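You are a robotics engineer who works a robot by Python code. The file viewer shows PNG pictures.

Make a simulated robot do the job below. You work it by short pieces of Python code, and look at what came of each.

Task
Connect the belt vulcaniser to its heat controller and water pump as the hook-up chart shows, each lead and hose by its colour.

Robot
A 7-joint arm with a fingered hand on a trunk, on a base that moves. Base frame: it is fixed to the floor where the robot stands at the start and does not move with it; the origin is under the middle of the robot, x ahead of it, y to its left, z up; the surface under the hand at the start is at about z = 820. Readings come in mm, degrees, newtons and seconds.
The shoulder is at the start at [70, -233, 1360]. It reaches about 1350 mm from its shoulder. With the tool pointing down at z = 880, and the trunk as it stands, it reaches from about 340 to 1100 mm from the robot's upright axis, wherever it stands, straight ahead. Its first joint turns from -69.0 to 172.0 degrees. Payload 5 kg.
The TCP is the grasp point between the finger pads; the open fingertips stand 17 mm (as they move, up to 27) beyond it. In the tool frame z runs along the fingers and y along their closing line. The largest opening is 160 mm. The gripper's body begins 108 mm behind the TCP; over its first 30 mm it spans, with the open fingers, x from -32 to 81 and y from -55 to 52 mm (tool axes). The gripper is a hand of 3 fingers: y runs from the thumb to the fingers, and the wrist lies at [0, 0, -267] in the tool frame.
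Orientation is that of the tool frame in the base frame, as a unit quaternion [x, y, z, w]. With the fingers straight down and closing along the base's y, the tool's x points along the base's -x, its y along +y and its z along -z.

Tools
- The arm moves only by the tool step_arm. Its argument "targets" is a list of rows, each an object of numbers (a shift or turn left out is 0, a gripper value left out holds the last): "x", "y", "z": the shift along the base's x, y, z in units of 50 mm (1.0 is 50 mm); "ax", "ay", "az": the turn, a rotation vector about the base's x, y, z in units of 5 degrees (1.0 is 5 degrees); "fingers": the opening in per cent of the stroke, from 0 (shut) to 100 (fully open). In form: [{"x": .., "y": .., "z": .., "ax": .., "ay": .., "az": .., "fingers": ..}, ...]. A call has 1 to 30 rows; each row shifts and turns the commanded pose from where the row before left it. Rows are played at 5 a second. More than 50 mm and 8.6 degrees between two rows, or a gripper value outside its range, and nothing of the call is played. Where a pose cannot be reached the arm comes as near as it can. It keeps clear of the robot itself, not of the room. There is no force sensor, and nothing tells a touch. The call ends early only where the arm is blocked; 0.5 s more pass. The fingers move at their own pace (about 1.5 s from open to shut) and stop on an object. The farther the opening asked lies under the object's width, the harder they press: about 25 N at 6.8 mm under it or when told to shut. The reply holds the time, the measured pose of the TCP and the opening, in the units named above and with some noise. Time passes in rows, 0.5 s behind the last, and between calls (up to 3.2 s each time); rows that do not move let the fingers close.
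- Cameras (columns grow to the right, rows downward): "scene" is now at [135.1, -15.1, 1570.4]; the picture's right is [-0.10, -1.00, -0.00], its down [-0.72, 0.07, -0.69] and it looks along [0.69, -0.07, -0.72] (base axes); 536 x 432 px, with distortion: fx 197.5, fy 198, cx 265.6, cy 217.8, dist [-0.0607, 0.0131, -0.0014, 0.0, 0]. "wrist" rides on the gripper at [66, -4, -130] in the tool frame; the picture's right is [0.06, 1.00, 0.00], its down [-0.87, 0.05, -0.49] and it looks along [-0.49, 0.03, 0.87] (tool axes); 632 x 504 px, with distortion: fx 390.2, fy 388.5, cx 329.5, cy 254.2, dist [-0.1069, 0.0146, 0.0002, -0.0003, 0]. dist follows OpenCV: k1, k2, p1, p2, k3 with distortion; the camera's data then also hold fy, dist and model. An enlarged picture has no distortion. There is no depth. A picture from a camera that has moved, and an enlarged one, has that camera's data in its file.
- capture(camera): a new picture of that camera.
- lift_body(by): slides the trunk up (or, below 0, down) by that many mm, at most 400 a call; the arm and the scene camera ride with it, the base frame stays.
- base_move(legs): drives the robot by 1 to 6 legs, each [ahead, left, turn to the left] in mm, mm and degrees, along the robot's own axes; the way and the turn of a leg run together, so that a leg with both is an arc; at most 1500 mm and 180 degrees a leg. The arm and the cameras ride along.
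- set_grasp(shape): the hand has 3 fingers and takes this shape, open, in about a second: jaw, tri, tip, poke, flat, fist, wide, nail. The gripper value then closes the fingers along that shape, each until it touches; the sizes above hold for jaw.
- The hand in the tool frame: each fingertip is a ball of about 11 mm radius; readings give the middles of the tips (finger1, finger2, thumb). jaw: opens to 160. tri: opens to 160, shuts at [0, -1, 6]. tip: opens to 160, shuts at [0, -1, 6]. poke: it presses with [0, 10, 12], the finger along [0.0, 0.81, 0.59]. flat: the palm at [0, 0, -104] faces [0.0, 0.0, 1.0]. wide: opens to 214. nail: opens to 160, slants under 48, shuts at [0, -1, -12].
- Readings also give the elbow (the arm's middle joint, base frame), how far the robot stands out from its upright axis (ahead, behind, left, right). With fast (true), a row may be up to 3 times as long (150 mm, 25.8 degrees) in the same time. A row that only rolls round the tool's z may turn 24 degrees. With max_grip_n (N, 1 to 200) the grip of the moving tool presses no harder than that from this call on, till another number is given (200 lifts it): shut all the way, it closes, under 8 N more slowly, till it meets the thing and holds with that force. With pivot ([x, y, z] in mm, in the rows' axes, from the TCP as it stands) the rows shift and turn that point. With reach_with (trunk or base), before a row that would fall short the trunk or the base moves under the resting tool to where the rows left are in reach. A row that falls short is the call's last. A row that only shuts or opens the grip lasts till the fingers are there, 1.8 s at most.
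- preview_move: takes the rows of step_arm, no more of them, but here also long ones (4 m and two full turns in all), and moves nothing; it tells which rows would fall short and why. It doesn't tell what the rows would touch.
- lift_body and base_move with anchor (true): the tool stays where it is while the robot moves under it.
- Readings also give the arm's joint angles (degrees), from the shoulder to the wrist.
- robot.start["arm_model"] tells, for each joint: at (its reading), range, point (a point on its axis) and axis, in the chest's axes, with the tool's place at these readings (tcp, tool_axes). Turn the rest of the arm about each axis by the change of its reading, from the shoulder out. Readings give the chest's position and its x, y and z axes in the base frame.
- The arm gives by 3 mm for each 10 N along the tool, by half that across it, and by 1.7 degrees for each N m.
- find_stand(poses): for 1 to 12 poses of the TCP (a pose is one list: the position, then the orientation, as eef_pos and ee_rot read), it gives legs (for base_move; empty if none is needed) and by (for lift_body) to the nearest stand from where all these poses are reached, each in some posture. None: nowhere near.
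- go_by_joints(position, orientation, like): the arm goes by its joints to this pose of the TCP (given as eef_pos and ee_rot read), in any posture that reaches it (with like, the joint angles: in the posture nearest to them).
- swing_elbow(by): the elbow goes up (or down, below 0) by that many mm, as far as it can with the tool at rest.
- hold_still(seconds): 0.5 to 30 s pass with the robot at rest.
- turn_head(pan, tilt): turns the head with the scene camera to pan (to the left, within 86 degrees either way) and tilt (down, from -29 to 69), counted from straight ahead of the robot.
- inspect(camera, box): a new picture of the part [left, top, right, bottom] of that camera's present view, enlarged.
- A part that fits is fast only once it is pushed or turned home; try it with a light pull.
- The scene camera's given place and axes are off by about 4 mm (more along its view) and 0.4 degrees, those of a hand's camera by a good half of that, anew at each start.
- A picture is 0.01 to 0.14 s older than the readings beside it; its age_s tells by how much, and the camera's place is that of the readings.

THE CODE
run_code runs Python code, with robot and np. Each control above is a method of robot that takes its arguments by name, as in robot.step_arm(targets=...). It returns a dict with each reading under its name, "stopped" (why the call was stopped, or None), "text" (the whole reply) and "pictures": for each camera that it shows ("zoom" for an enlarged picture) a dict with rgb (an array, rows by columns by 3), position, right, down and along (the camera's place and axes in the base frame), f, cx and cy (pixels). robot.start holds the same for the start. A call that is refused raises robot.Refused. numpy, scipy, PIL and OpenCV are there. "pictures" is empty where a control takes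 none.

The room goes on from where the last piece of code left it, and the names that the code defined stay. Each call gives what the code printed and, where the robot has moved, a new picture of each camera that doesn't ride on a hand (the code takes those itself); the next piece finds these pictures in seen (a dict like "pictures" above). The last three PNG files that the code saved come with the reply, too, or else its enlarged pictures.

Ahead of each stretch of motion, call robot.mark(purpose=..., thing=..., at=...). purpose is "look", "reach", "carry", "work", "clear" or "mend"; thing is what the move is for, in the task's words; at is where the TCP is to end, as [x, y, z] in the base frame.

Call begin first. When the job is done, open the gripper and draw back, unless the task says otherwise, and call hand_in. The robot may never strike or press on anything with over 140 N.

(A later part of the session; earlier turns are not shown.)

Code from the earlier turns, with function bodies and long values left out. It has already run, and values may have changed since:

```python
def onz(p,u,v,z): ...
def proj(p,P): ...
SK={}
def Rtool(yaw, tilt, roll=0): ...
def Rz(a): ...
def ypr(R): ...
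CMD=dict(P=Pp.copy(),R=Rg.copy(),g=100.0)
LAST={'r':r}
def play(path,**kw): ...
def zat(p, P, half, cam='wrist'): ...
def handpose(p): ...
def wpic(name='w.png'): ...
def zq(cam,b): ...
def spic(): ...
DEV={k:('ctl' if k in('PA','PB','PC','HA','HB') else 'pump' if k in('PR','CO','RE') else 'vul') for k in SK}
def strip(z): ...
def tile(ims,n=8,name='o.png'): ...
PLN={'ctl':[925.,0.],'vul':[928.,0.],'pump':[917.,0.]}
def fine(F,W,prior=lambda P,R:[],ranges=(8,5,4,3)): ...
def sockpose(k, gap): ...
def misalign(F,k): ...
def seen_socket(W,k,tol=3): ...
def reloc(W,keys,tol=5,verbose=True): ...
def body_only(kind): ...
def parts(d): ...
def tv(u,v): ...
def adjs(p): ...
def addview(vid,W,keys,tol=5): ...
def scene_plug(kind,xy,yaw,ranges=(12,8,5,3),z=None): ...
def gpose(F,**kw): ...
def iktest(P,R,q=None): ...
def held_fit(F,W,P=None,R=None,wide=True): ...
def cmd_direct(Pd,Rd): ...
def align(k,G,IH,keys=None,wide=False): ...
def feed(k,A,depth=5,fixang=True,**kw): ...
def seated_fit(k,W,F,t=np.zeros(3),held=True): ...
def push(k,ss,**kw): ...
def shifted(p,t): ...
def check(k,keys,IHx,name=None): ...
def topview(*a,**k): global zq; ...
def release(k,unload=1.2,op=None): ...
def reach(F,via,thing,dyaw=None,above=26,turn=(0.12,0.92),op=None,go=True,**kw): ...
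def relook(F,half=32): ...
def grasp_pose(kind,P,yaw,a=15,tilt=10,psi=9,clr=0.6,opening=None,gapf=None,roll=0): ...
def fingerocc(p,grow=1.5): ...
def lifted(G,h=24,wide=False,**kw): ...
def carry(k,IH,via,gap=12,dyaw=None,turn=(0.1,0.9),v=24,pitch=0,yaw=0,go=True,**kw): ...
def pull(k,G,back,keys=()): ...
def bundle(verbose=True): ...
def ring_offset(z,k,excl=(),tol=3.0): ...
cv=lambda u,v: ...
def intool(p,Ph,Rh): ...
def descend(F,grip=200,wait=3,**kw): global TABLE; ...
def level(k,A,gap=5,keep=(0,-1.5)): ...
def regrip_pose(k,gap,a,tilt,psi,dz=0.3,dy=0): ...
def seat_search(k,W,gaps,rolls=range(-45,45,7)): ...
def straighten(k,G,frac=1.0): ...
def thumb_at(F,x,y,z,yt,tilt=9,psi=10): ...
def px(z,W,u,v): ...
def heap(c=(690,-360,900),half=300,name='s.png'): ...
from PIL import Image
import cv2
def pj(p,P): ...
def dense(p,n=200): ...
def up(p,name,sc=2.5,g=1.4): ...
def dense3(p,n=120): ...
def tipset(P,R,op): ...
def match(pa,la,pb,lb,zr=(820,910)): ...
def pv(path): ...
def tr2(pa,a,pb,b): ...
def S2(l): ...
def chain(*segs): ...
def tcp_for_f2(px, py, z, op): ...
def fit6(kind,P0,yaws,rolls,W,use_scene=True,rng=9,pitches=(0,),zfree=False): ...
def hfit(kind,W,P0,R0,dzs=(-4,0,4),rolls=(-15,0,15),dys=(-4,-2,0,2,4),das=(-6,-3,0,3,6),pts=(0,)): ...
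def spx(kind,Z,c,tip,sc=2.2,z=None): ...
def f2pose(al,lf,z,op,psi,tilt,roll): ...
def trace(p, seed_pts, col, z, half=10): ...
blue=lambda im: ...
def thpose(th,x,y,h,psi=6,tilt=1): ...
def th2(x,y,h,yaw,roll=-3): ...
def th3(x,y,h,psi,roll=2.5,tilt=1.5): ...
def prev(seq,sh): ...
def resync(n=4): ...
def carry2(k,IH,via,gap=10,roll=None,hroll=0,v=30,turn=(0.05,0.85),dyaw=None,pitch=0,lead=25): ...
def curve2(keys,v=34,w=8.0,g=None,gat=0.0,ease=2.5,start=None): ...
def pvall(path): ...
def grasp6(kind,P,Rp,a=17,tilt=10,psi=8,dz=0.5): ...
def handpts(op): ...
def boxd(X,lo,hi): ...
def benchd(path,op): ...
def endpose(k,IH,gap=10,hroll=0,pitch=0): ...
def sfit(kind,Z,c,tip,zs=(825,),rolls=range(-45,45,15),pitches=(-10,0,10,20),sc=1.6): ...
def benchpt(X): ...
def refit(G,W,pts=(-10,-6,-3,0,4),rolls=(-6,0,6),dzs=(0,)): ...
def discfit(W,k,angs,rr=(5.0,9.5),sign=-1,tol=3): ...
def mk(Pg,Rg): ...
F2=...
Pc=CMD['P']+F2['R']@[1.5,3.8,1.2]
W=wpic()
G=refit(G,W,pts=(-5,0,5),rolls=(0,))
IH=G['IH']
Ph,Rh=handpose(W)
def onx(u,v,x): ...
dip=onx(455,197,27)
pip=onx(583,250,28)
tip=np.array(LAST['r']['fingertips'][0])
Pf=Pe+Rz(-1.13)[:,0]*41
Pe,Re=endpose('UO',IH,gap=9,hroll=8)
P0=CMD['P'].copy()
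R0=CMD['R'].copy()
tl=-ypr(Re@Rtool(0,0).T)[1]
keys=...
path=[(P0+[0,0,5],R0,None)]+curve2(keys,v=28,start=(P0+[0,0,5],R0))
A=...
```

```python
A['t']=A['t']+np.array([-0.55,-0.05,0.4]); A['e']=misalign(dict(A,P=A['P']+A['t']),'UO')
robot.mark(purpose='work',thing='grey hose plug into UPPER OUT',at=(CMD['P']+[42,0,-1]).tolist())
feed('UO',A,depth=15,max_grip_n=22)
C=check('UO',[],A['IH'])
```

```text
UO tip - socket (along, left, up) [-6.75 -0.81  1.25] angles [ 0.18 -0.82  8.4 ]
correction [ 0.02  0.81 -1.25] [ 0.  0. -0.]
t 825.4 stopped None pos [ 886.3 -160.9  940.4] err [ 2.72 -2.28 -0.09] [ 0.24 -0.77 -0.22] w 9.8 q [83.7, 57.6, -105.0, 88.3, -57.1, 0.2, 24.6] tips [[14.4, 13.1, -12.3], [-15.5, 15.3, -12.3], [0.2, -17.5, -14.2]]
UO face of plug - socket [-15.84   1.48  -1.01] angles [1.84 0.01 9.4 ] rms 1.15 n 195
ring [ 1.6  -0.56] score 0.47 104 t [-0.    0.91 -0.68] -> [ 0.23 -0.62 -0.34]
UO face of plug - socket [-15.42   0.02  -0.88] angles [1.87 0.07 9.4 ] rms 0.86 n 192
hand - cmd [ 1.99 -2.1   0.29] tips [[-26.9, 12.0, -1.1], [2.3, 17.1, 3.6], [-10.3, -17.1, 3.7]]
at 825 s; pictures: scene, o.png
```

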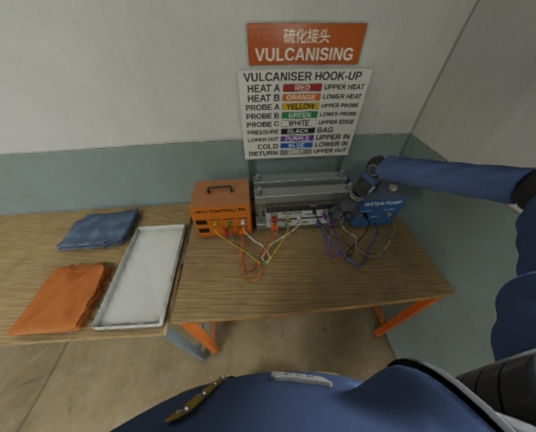

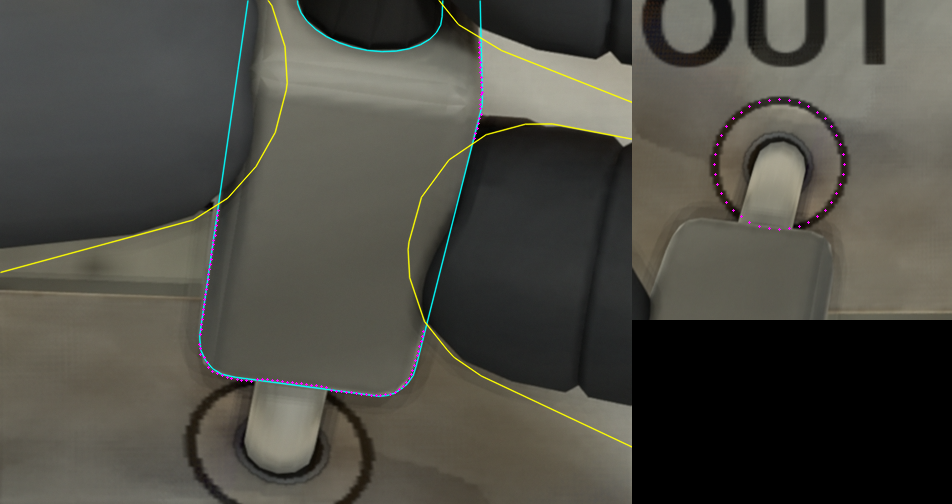

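```python
P0=CMD['P'].copy(); n=Rz(PLN[DEV['UO']][1])[:,0]; off=np.array([0,0.2,0.6])
play([(P0+off+n*s,CMD['R'],None) for s in (3.5,7.5,11.5,15,18,20.2,21.8,22.8)],max_grip_n=30)
C=check('UO',[],C['IH'])
```

```text
t 827.1 stopped None pos [ 903.5 -161.8  941.9] err [-2.87 -2.93  0.81] [ 0.12 -0.53 -0.33] w 8.7 q [83.5, 55.9, -104.6, 85.2, -57.5, 1.1, 23.8] tips [[14.4, 13.1, -12.3], [-15.5, 15.3, -12.3], [-0.1, -17.8, -12.9]]
UO face of plug - socket [ 0.98  0.6  -0.22] angles [1.21 0.8  8.41] rms 0.56 n 197
ring [0.88 1.12] score 0.12 5 t [ 0.    2.14 -1.29] -> [ 0.    1.07 -0.64]
UO face of plug - socket [ 1.31 -0.4   0.15] angles [1.19 0.75 8.12] rms 0.48 n 194
hand - cmd [-3.54 -2.56  1.  ] tips [[-26.4, 11.6, -1.0], [2.6, 16.9, 4.1], [-9.1, -17.6, 2.1]]
at 827 s; pictures: scene, o.png
```

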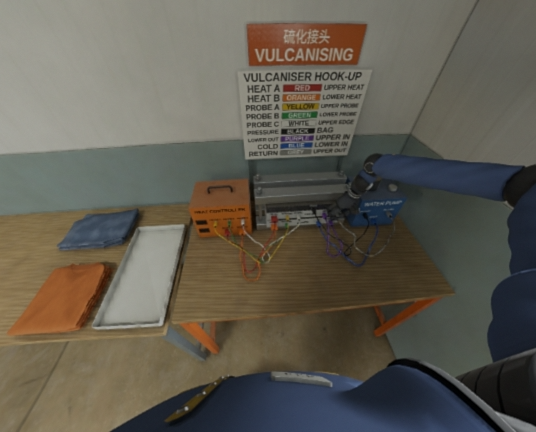

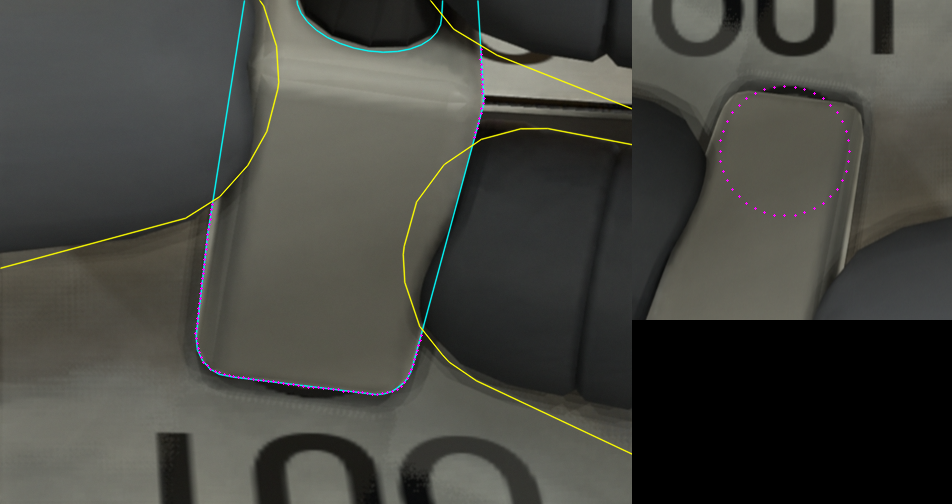

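```python
push('UO',(1.2,)); C1=check('UO',[],C['IH'])
C2=pull('UO',C1,8.6)
Image.fromarray(cv2.resize(np.clip(np.hstack([C['ring'][:160],C1['ring'][:160],C2['ring'][:160]])*1.6,0,255).astype(np.uint8),None,fx=1.5,fy=1.5)).save('z.png')
```

```text
t 827.7 stopped None pos [ 903.7 -161.9  941.8] err [-3.87 -3.01  0.71] [ 0.13 -0.64 -0.45] w 8.7 q [83.5, 55.8, -104.6, 85.1, -57.5, 1.1, 23.8] tips [[15.2, 14.1, -12.2], [-15.5, 15.3, -12.3], [-0.1, -17.8, -12.9]]
UO face of plug - socket [ 0.21  1.28 -0.99] angles [1.33 0.9  8.51] rms 0.93 n 199
ring [ 1.44 -0.4 ] score 0.1 4 t [0.   1.13 0.4 ] -> [0.   0.56 0.2 ]
UO face of plug - socket [ 0.11  0.7  -1.13] angles [1.41 1.09 8.57] rms 0.85 n 198
hand - cmd [-4.93 -1.41 -0.96] tips [[-26.2, 12.6, -2.3], [3.7, 16.9, 3.2], [-8.1, -17.6, 1.5]]
t 828.3 stopped None pos [ 903.1 -161.4  942.1] err [ 4.13 -2.68  1.01] [ 0.14 -0.87 -0.47] w 8.7 q [83.5, 56.3, -104.4, 85.9, -57.5, 0.7, 24.1] tips [[14.9, 13.4, -11.6], [-15.5, 15.3, -12.3], [-0.1, -17.8, -12.9]]
UO face of plug - socket [ 1.24  1.2  -0.74] angles [1.13 0.93 8.63] rms 0.83 n 197
ring [1.12 0.8 ] score 0.1 6 t [-0.    1.06 -0.38] -> [ 0.    0.53 -0.19]
UO face of plug - socket [ 1.37  0.69 -0.64] angles [1.05 0.68 8.55] rms 0.65 n 200
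hand - cmd [ 4.13 -1.16 -0.06] tips [[-26.6, 12.1, -2.1], [2.8, 17.2, 3.7], [-8.8, -17.3, 2.0]]
at 828 s; pictures: scene, o.png, z.png
```

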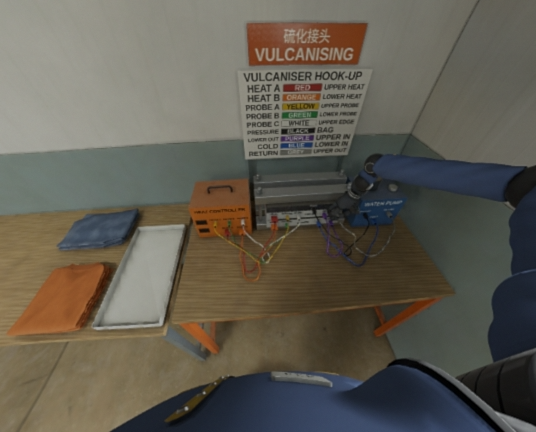

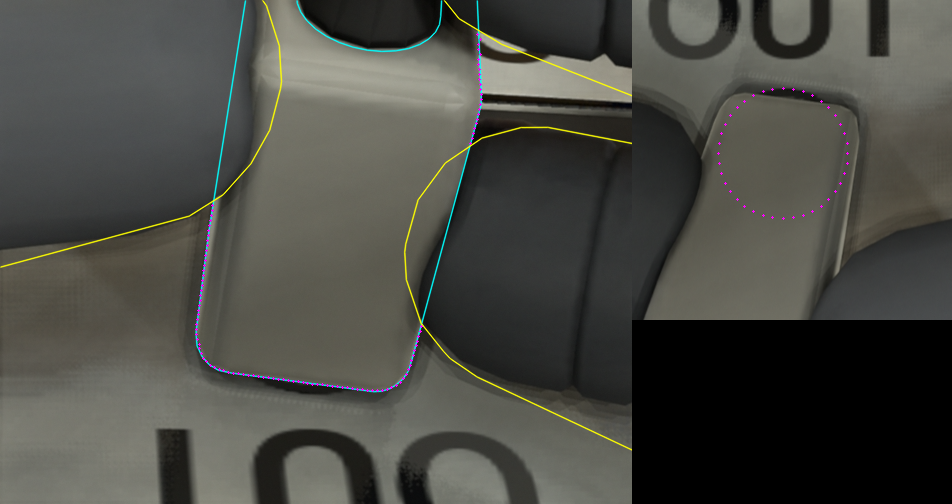

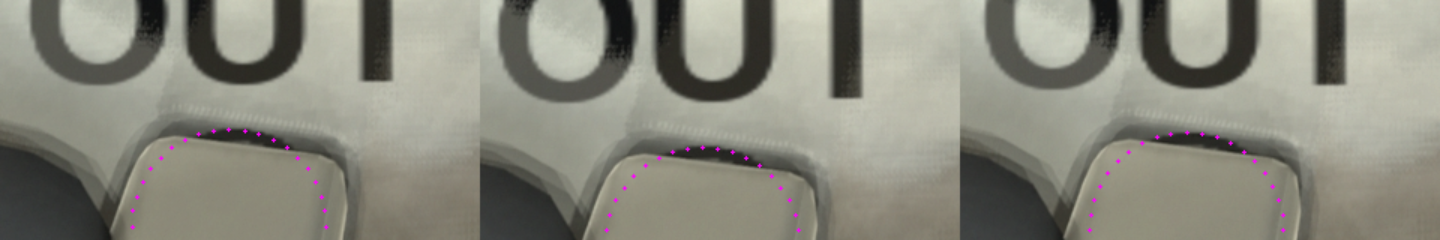

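```python
release('UO',unload=1.6,op=26)
P0=CMD['P'].copy(); R0=CMD['R'].copy(); Pend=np.array([660,-270,1120.])
robot.mark(purpose='clear',thing='grey hose plug in UPPER OUT',at=Pend.tolist())
keys=[(P0+R0@[0,0,-26]+[1,0,0],R0),(P0+[-45,-16,66],R0),(Pend,Rtool(8,18))]
path=curve2(keys,v=34,g=100,gat=.55)
if pv(path):
    play(path,max_grip_n=200)
    W=wpic()
    Za=heap([930,-60,930],230,'a.png'); Zb=heap([925,430,900],160,'b.png')
```

```text
t 829.6 stopped None pos [ 903.6 -160.8  942.9] err [ 3.03 -2.05  1.81] [ 0.12 -0.53 -0.33] w 27.0 q [83.5, 56.1, -104.4, 85.6, -57.7, 1.0, 23.9] tips [[15.2, 23.8, -11.7], [-15.0, 24.5, -11.7], [-0.3, -26.2, -13.2]]
every row is in reach
t 832.4 stopped None pos [ 665.1 -273.  1121.6] err [ 5.1 -3.   1.6] [ 0.26 -0.43 -0.65] w 160.2 q [91.7, 89.3, -95.8, 122.2, -69.8, -9.9, 23.6] tips [[15.0, 91.5, 5.8], [-15.1, 90.4, 6.0], [-0.2, -91.1, 5.0]]
at 832 s; pictures: scene, w.png, a.png, b.png
```

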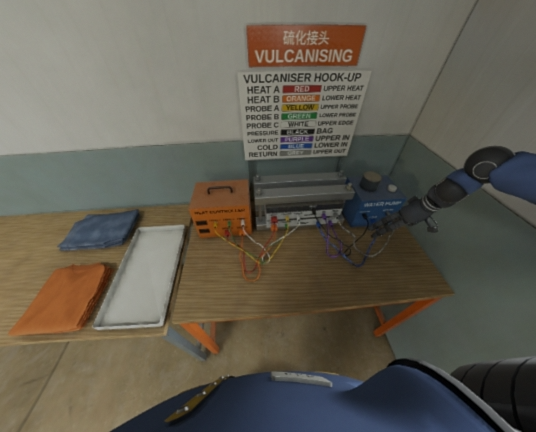

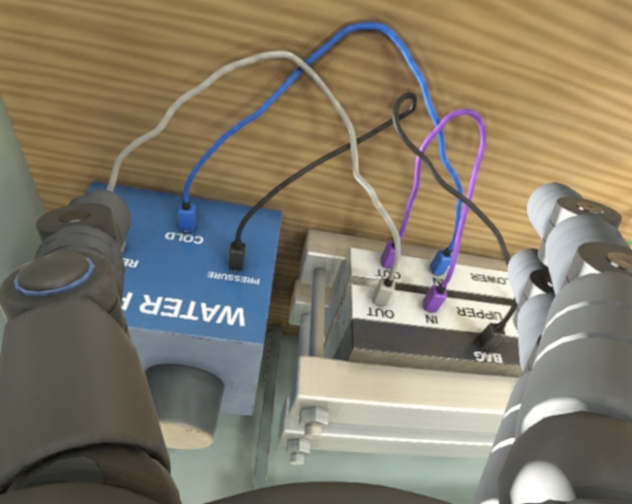

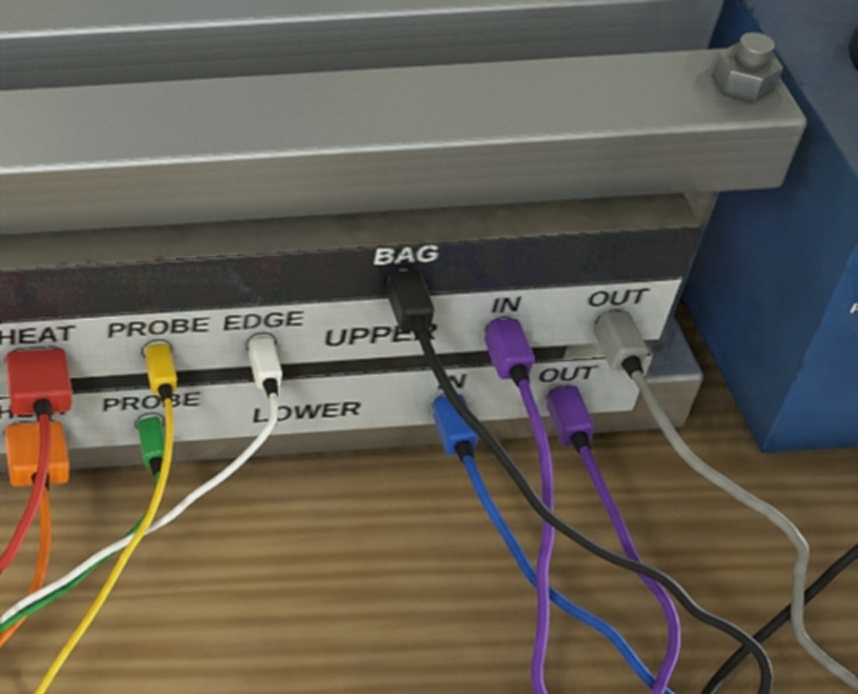

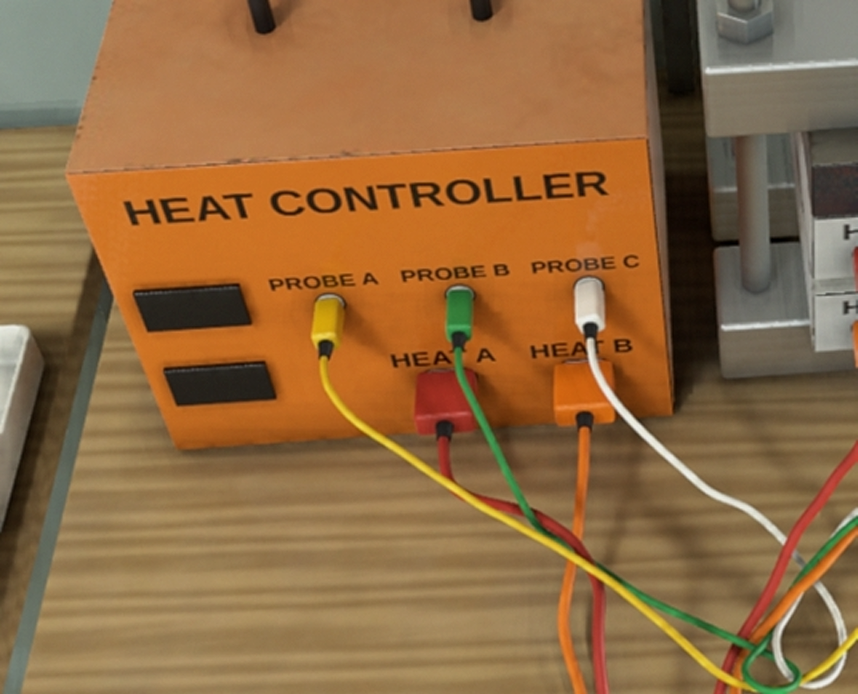

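```python
S=spic()
z=zq('scene',[232,62,378,165]); Image.fromarray(z['rgb']).save('a.png')
Zp=heap([922,-400,920],110,'b.png')
tiles=[]
for k in SK:
    z=adjs(zat(S,SK[k]-[15,0,0],40,'scene')); u,v=proj(z,SK[k]-[12,0,0])[0]; u=int(np.clip(u,40,z['rgb'].shape[1]-40)); v=int(np.clip(v,40,z['rgb'].shape[0]-40))
    t_=cv2.resize(np.clip(z['rgb'][v-40:v+40,u-40:u+40]*1.4,0,255).astype(np.uint8),None,fx=3,fy=3,interpolation=cv2.INTER_CUBIC).copy()
    cv2.putText(t_,k,(4,232),cv2.FONT_HERSHEY_SIMPLEX,.7,(0,255,255),2); tiles.append(t_)
print(list(SK),len(tiles))
Image.fromarray(np.vstack([np.hstack(tiles[i:i+6]) for i in range(0,18,6)])).save('c.png')
```

```text
['PA', 'PB', 'PC', 'HA', 'HB', 'UH', 'UP', 'UE', 'UI', 'UO', 'BAG', 'LH', 'LP', 'LI', 'LO', 'PR', 'CO', 'RE'] 18
at 832 s; pictures: a.png, b.png, c.png
```

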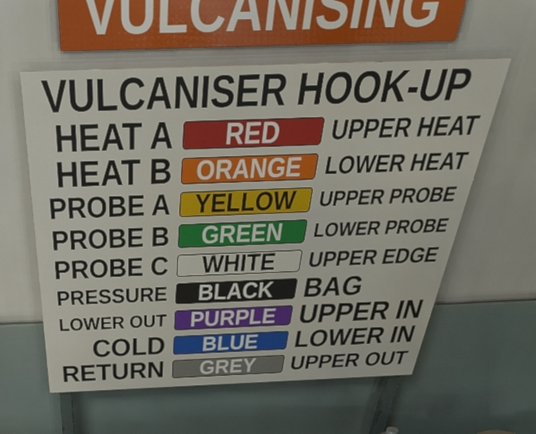

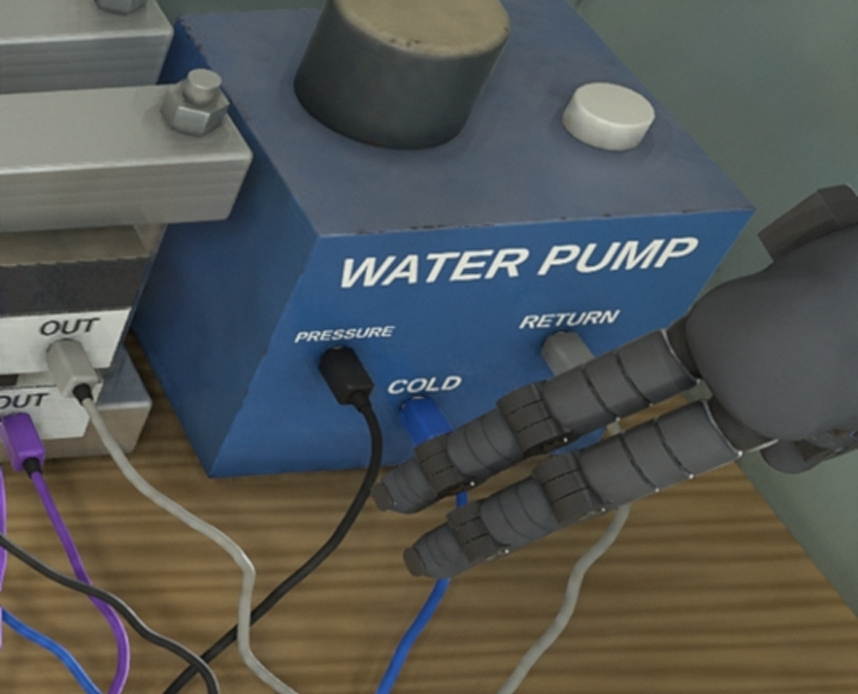

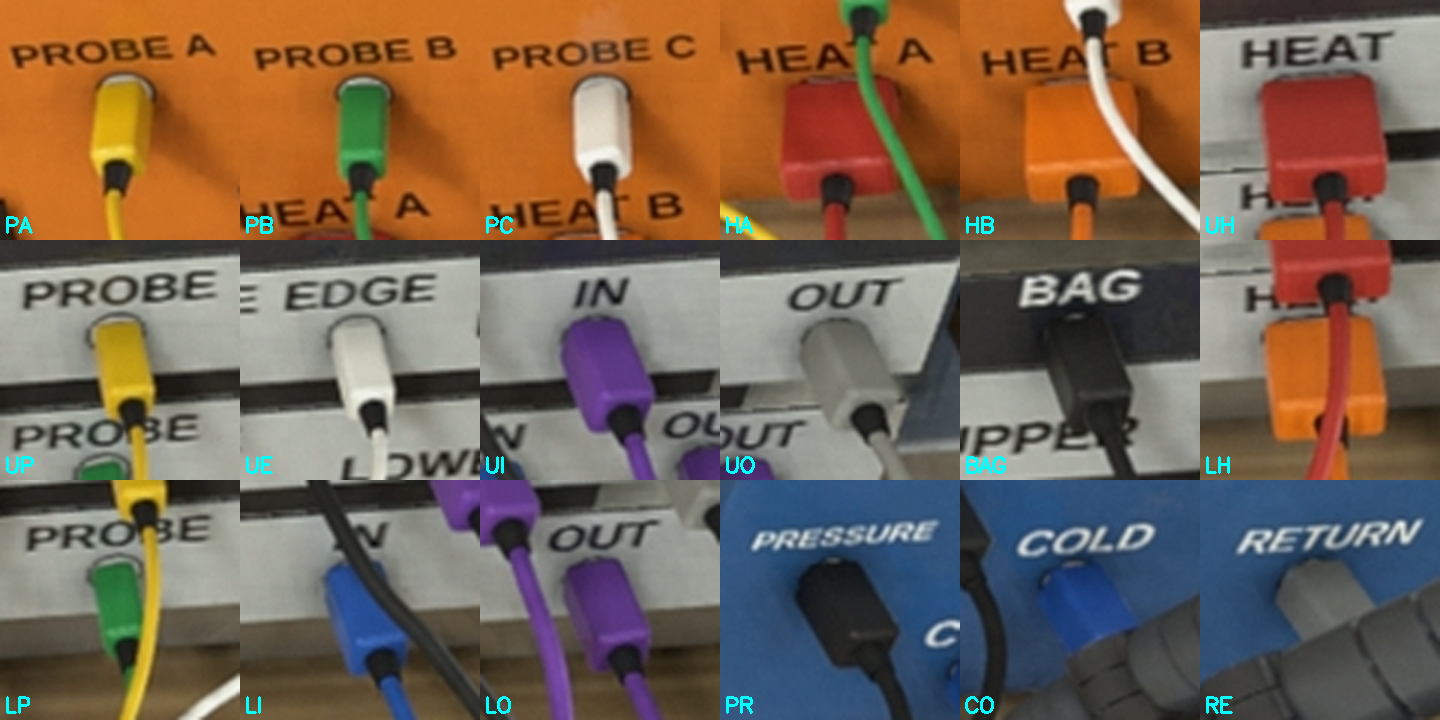

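Request:
hand_in()

```text
Handed in.
```

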